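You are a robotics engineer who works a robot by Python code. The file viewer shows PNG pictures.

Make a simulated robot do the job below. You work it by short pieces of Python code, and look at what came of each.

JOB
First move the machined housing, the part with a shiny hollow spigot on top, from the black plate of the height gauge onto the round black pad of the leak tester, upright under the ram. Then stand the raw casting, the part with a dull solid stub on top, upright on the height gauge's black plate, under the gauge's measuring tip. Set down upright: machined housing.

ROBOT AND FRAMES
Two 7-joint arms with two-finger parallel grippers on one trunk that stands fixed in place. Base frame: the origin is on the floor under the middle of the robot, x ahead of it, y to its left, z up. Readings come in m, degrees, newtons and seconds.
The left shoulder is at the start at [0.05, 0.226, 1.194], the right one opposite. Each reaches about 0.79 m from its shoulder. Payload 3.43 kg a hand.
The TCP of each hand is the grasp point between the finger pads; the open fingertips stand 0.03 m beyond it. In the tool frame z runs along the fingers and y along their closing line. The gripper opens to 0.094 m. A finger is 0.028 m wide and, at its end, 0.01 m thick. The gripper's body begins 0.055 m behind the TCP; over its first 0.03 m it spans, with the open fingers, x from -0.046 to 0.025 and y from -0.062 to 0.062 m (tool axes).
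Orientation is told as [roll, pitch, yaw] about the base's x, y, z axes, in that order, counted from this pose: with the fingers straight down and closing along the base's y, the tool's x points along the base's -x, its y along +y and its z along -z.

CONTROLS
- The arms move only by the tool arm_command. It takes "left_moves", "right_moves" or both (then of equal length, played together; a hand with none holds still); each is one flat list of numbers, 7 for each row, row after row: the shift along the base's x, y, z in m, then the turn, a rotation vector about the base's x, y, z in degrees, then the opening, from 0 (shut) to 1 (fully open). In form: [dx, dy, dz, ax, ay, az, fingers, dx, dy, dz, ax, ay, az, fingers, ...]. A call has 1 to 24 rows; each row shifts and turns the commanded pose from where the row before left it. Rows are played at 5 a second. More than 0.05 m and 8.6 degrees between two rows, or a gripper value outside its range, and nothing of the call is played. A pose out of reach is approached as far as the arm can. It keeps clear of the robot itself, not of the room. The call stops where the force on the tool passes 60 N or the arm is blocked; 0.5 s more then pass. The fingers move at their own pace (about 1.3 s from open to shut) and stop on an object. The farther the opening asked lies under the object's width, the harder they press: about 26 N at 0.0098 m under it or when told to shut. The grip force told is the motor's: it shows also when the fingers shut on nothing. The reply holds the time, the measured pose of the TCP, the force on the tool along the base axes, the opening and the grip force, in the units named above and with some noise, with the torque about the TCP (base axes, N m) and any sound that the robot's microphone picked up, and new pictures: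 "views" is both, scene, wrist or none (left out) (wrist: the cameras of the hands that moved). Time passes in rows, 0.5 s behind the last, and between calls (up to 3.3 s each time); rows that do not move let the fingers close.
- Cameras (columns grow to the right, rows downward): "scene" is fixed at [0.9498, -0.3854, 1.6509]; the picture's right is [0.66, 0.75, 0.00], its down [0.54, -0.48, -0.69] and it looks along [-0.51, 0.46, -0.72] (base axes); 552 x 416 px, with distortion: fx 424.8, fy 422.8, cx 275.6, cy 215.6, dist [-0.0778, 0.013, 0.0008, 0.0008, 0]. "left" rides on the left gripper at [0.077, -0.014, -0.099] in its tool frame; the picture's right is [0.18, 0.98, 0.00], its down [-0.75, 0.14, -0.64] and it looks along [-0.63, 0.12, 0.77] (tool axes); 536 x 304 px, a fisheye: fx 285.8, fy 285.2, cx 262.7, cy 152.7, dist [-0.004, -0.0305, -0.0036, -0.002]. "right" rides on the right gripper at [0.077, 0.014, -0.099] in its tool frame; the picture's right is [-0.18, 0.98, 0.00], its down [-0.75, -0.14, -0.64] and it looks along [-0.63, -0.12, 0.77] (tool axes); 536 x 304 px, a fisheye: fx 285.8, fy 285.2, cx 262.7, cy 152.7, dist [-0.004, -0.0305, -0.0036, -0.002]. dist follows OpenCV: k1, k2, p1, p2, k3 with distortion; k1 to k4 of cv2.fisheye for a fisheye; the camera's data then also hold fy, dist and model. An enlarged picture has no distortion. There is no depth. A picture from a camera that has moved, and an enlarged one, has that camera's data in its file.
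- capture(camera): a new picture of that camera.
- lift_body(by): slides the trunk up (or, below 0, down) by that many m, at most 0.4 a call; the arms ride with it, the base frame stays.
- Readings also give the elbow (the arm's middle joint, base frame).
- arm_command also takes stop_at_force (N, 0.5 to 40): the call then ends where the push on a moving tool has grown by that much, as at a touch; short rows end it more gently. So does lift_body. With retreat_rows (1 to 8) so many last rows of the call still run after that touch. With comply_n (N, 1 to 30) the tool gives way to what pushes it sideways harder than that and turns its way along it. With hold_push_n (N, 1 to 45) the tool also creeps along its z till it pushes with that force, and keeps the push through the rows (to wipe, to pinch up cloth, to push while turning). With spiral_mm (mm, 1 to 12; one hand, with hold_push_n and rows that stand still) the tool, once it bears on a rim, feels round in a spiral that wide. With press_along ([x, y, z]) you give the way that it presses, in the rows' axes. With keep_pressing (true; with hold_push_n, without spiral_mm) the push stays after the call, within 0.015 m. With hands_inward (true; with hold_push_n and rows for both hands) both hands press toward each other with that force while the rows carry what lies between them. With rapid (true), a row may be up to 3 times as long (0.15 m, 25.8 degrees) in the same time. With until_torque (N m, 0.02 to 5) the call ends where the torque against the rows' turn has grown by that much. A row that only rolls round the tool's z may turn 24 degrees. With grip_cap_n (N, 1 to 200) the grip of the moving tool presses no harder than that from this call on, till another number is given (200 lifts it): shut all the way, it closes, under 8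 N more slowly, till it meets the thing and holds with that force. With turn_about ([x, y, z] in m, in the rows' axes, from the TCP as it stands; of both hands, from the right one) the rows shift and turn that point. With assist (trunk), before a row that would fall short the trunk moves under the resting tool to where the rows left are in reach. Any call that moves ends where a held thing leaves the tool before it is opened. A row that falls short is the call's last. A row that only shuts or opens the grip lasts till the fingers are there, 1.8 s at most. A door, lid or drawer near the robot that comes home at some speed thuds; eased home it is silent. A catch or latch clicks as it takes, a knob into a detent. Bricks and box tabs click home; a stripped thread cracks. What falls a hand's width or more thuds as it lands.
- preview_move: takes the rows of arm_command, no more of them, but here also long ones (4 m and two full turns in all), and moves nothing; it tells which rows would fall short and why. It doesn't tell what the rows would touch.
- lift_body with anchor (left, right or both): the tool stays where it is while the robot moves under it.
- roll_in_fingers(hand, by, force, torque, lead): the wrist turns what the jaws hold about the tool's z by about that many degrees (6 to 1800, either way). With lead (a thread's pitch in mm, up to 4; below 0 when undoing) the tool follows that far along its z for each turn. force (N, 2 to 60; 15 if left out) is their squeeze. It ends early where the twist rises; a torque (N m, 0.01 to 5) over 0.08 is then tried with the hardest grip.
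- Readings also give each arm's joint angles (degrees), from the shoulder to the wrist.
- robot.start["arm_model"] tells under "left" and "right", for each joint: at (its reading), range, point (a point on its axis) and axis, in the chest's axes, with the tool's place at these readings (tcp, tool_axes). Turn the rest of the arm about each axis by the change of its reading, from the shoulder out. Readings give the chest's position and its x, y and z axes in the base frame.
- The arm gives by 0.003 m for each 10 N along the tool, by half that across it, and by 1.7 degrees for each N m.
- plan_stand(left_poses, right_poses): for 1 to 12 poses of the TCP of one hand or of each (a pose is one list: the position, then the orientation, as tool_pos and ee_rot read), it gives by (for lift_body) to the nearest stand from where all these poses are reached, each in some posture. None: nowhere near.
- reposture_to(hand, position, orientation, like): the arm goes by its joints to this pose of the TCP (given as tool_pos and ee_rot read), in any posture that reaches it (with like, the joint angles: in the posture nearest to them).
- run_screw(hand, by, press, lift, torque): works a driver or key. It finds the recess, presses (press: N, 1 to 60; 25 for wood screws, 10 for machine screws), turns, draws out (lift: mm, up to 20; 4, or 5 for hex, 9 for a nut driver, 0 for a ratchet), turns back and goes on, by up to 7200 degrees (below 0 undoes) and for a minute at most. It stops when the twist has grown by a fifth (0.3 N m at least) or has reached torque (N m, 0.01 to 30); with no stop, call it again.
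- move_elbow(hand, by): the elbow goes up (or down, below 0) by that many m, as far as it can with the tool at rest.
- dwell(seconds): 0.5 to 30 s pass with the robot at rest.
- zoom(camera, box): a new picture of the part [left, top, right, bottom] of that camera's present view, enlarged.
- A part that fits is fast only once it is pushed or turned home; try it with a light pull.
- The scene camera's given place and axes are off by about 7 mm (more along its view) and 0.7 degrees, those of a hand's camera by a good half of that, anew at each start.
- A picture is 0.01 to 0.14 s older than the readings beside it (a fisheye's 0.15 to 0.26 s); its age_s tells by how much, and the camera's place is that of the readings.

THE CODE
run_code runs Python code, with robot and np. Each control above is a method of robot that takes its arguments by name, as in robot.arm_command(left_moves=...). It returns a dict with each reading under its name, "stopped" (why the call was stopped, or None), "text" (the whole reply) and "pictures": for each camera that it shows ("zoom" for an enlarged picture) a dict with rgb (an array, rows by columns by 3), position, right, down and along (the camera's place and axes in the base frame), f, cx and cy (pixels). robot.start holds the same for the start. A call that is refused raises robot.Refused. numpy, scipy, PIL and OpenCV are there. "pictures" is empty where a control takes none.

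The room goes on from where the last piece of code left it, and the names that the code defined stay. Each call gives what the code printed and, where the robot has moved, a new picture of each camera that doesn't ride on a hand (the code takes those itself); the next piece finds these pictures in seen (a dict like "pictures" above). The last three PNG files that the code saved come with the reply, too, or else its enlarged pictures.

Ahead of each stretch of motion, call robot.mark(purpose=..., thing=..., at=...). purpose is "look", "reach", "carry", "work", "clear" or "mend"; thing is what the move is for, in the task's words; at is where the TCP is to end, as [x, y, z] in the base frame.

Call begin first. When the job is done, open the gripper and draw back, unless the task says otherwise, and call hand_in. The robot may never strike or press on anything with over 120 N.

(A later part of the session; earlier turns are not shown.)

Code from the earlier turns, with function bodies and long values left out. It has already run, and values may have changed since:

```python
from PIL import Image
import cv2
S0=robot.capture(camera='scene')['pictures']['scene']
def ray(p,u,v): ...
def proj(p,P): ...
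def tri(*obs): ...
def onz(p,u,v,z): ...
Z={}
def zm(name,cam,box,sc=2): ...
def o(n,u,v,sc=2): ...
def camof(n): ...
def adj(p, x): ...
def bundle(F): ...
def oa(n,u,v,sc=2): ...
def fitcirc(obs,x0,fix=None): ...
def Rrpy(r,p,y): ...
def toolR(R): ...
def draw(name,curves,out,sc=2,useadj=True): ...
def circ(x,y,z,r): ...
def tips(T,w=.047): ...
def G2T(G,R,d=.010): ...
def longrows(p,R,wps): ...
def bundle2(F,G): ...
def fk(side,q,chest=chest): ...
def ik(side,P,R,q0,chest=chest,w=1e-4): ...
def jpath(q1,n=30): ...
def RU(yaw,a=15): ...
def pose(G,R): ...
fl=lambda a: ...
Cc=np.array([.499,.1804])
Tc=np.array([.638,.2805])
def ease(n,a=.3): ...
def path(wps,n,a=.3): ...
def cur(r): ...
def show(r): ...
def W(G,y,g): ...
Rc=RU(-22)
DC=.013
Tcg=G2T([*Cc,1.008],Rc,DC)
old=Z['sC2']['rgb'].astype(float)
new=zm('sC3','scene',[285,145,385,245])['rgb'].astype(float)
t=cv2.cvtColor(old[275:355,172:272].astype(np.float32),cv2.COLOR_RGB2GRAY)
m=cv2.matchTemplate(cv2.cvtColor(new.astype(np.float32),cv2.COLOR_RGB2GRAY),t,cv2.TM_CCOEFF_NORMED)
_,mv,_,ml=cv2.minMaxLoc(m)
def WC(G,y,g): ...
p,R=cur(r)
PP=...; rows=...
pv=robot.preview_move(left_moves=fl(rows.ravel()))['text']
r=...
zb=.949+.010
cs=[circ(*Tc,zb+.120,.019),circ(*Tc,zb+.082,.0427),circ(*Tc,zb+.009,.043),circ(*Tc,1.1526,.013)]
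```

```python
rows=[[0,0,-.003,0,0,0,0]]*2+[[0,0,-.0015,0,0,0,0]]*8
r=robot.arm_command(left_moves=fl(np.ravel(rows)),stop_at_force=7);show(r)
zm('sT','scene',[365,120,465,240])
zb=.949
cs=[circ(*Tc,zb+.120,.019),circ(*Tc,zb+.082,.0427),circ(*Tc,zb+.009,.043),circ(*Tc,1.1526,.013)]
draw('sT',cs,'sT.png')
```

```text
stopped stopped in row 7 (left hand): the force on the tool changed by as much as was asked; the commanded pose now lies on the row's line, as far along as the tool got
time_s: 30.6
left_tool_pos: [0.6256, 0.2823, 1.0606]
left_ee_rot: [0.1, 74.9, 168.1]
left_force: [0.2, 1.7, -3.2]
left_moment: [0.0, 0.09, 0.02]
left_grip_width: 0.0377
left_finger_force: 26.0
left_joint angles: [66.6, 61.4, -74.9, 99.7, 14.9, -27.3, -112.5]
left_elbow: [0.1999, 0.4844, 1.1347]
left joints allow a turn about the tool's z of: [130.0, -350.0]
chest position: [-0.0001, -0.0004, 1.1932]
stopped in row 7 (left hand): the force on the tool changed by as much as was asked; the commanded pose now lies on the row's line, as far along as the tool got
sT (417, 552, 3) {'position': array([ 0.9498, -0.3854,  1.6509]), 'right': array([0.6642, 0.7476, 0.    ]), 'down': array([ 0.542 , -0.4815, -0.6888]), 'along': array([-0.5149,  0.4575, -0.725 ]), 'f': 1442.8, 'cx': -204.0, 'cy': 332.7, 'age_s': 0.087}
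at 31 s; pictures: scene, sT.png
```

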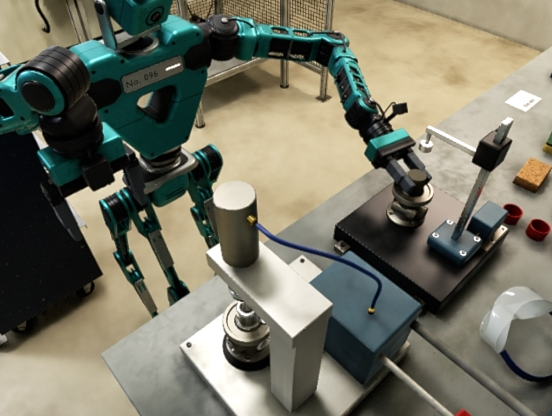

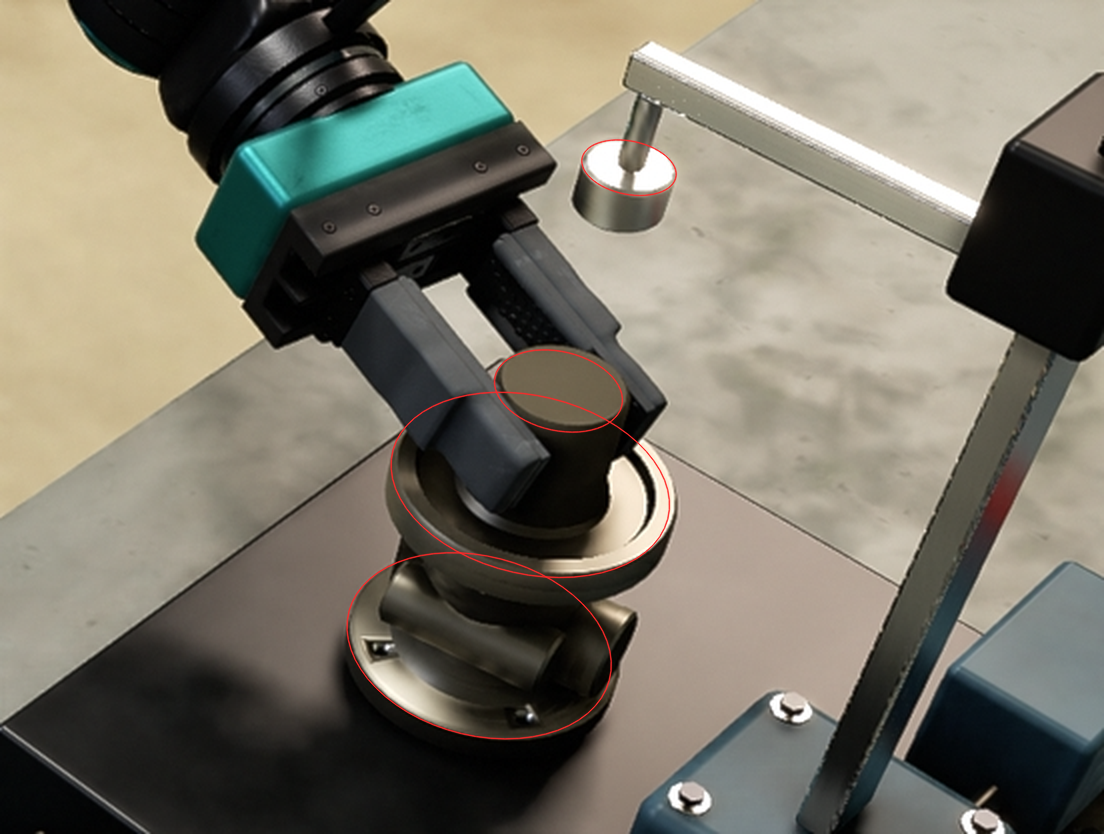

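```python
p,R=cur(r)
Te=np.array([.505,.305,1.115])
p1=p+[0,0,-.001]
rows,PP=path([(p1,R,.7),(p1-toolR(R)[:,2]*.045,R,.85),(Te,R,1)],7)
rows=np.vstack([[0,0,-.001,0,0,0,0],[0,0,0,0,0,0,.7],rows])
pv=robot.preview_move(left_moves=fl(rows.ravel()))['text'];print(pv)
if 'every row' in pv:
    robot.mark(purpose='clear',thing='raw casting',at=fl(Te))
    r=robot.arm_command(left_moves=fl(rows.ravel()));show(r)
zm('sT','scene',[365,120,465,240]);draw('sT',cs,'sT.png')
zm('lE','left',[150,0,536,60]);draw('lE',[[[*Tc,1.07],[*Tc,1.14]]],'lE.png')
SE=robot.capture(camera='scene')['pictures']['scene']
d=np.abs(cv2.GaussianBlur(SE['rgb'],(3,3),0).astype(int)-cv2.GaussianBlur(S0['rgb'],(3,3),0)).max(2)
Image.fromarray(np.clip(d*3,0,255).astype(np.uint8)).resize((1104,832)).save('diff.png')
```

```text
every row is in reach
stopped None
time_s: 33.9
left_tool_pos: [0.506, 0.3059, 1.1159]
left_ee_rot: [0.0, 74.9, 168.1]
left_force: [-0.4, 0.1, -0.4]
left_moment: [-0.03, 0.0, 0.01]
left_grip_width: 0.0929
left_finger_force: 0.1
left_joint angles: [65.7, 84.6, -70.9, 127.1, 19.3, -32.4, -109.3]
left_elbow: [0.0967, 0.5258, 1.1817]
left joints allow a turn about the tool's z of: [60.0, -360.0]
chest position: [0.0003, 0.0002, 1.193]
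sT (417, 552, 3) {'position': array([ 0.9498, -0.3854,  1.6509]), 'right': array([0.6642, 0.7476, 0.    ]), 'down': array([ 0.542 , -0.4815, -0.6888]), 'along': array([-0.5149,  0.4575, -0.725 ]), 'f': 1442.8, 'cx': -204.0, 'cy': 332.7, 'age_s': 0.076}
lE (536, 536, 3) {'position': array([0.4344, 0.3348, 1.2148]), 'right': array([-0.1563, -0.9713,  0.1792]), 'down': array([-0.8278,  0.0299, -0.5602]), 'along': array([ 0.5388, -0.2359, -0.8087]), 'f': 205.0, 'cx': 96.2, 'cy': 439.4, 'age_s': 0.234}
at 34 s; pictures: scene, sT.png, lE.png, diff.png
```

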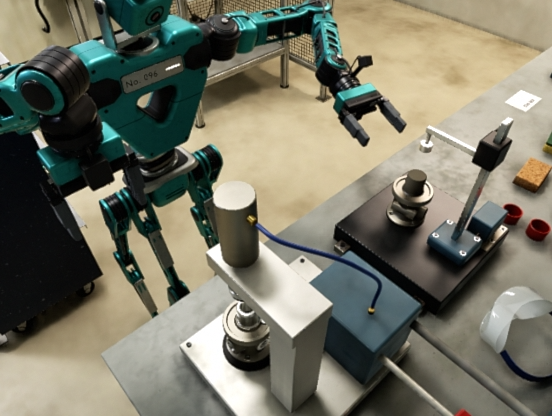

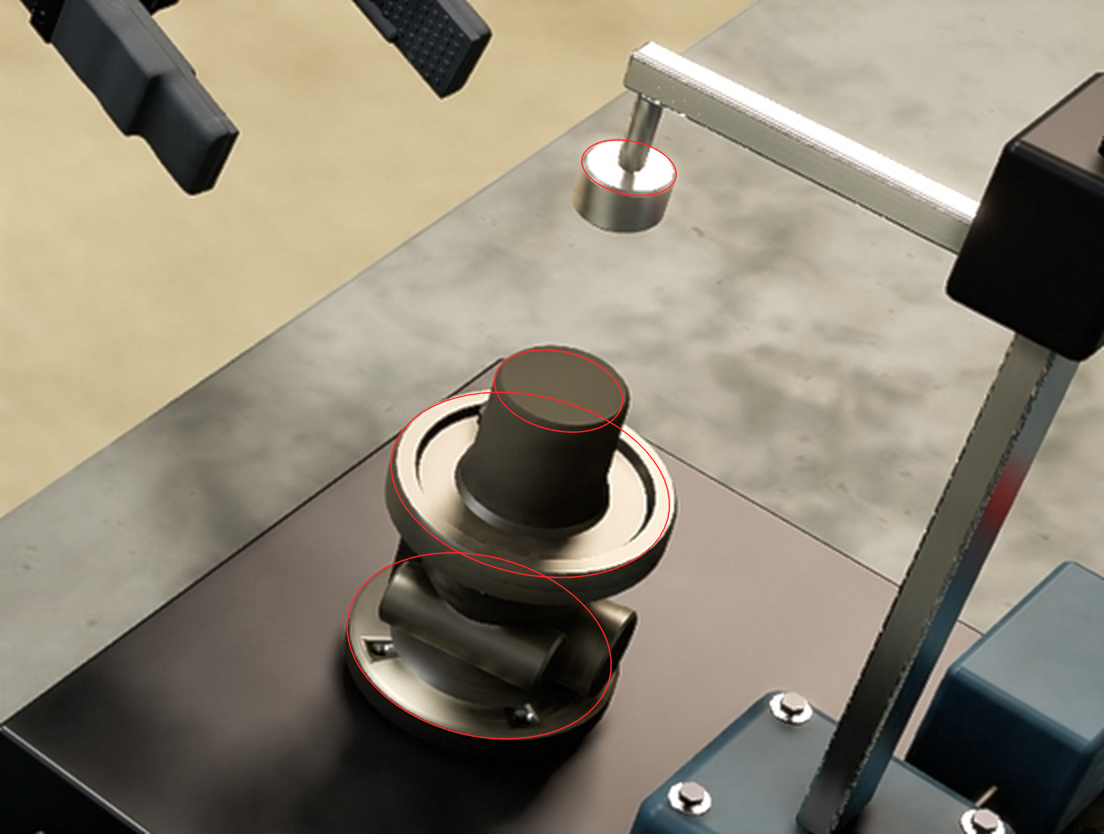

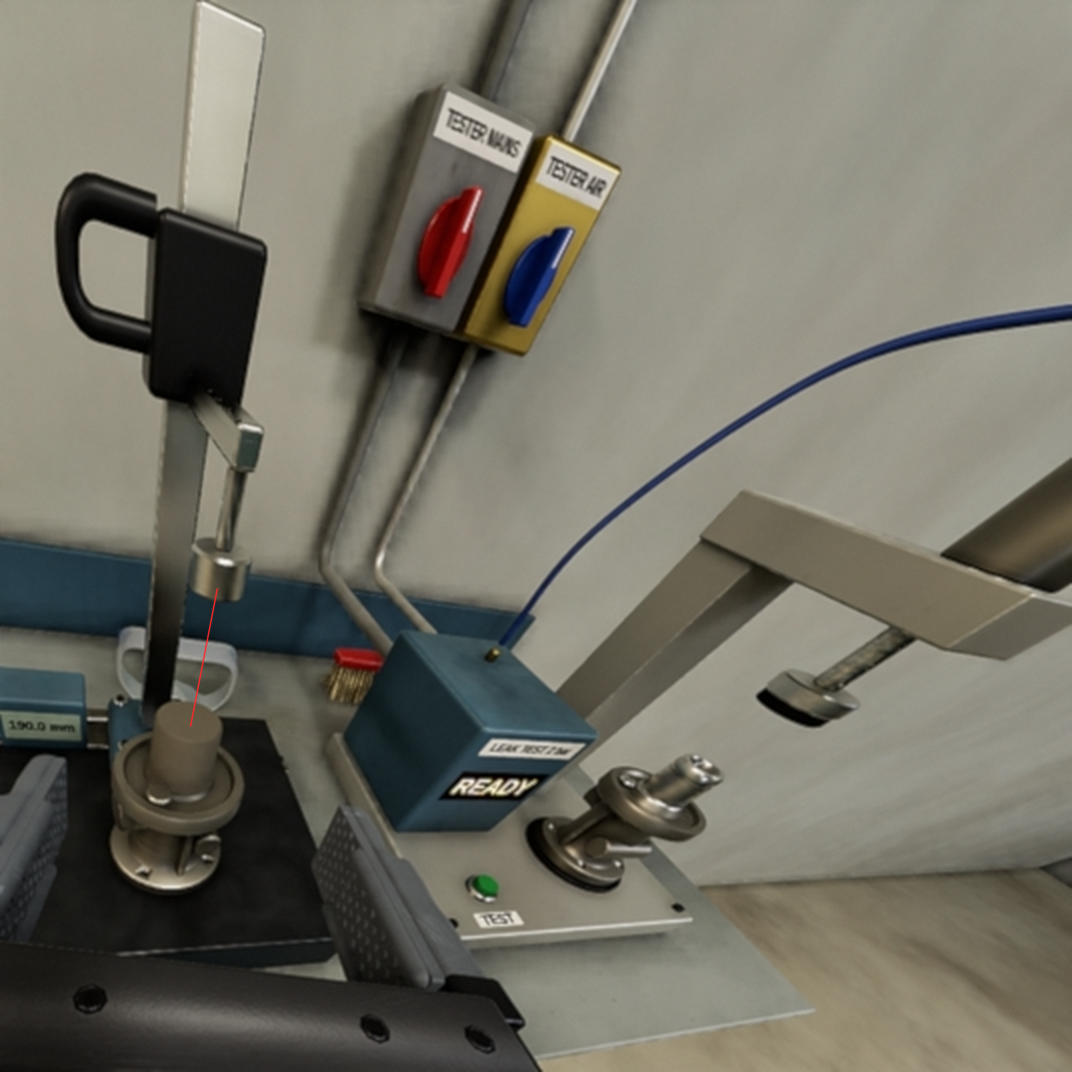

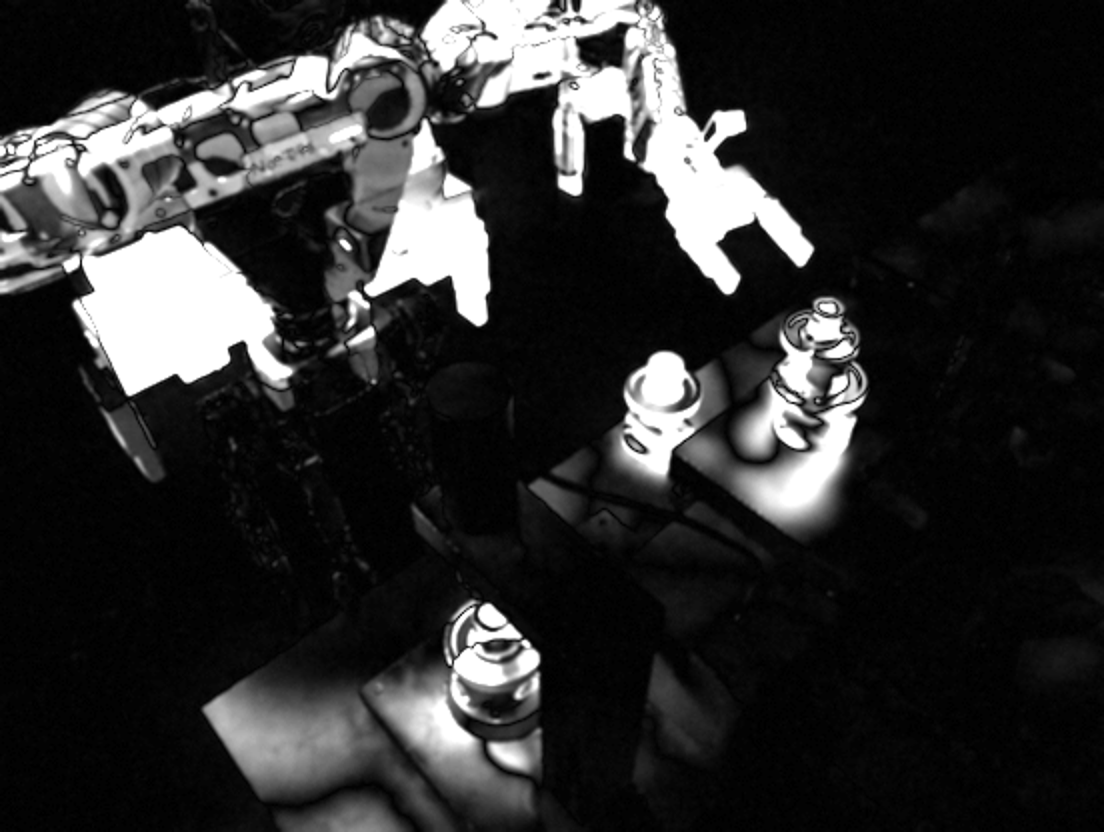

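Request:
hand_in()

```text
Handed in.
```

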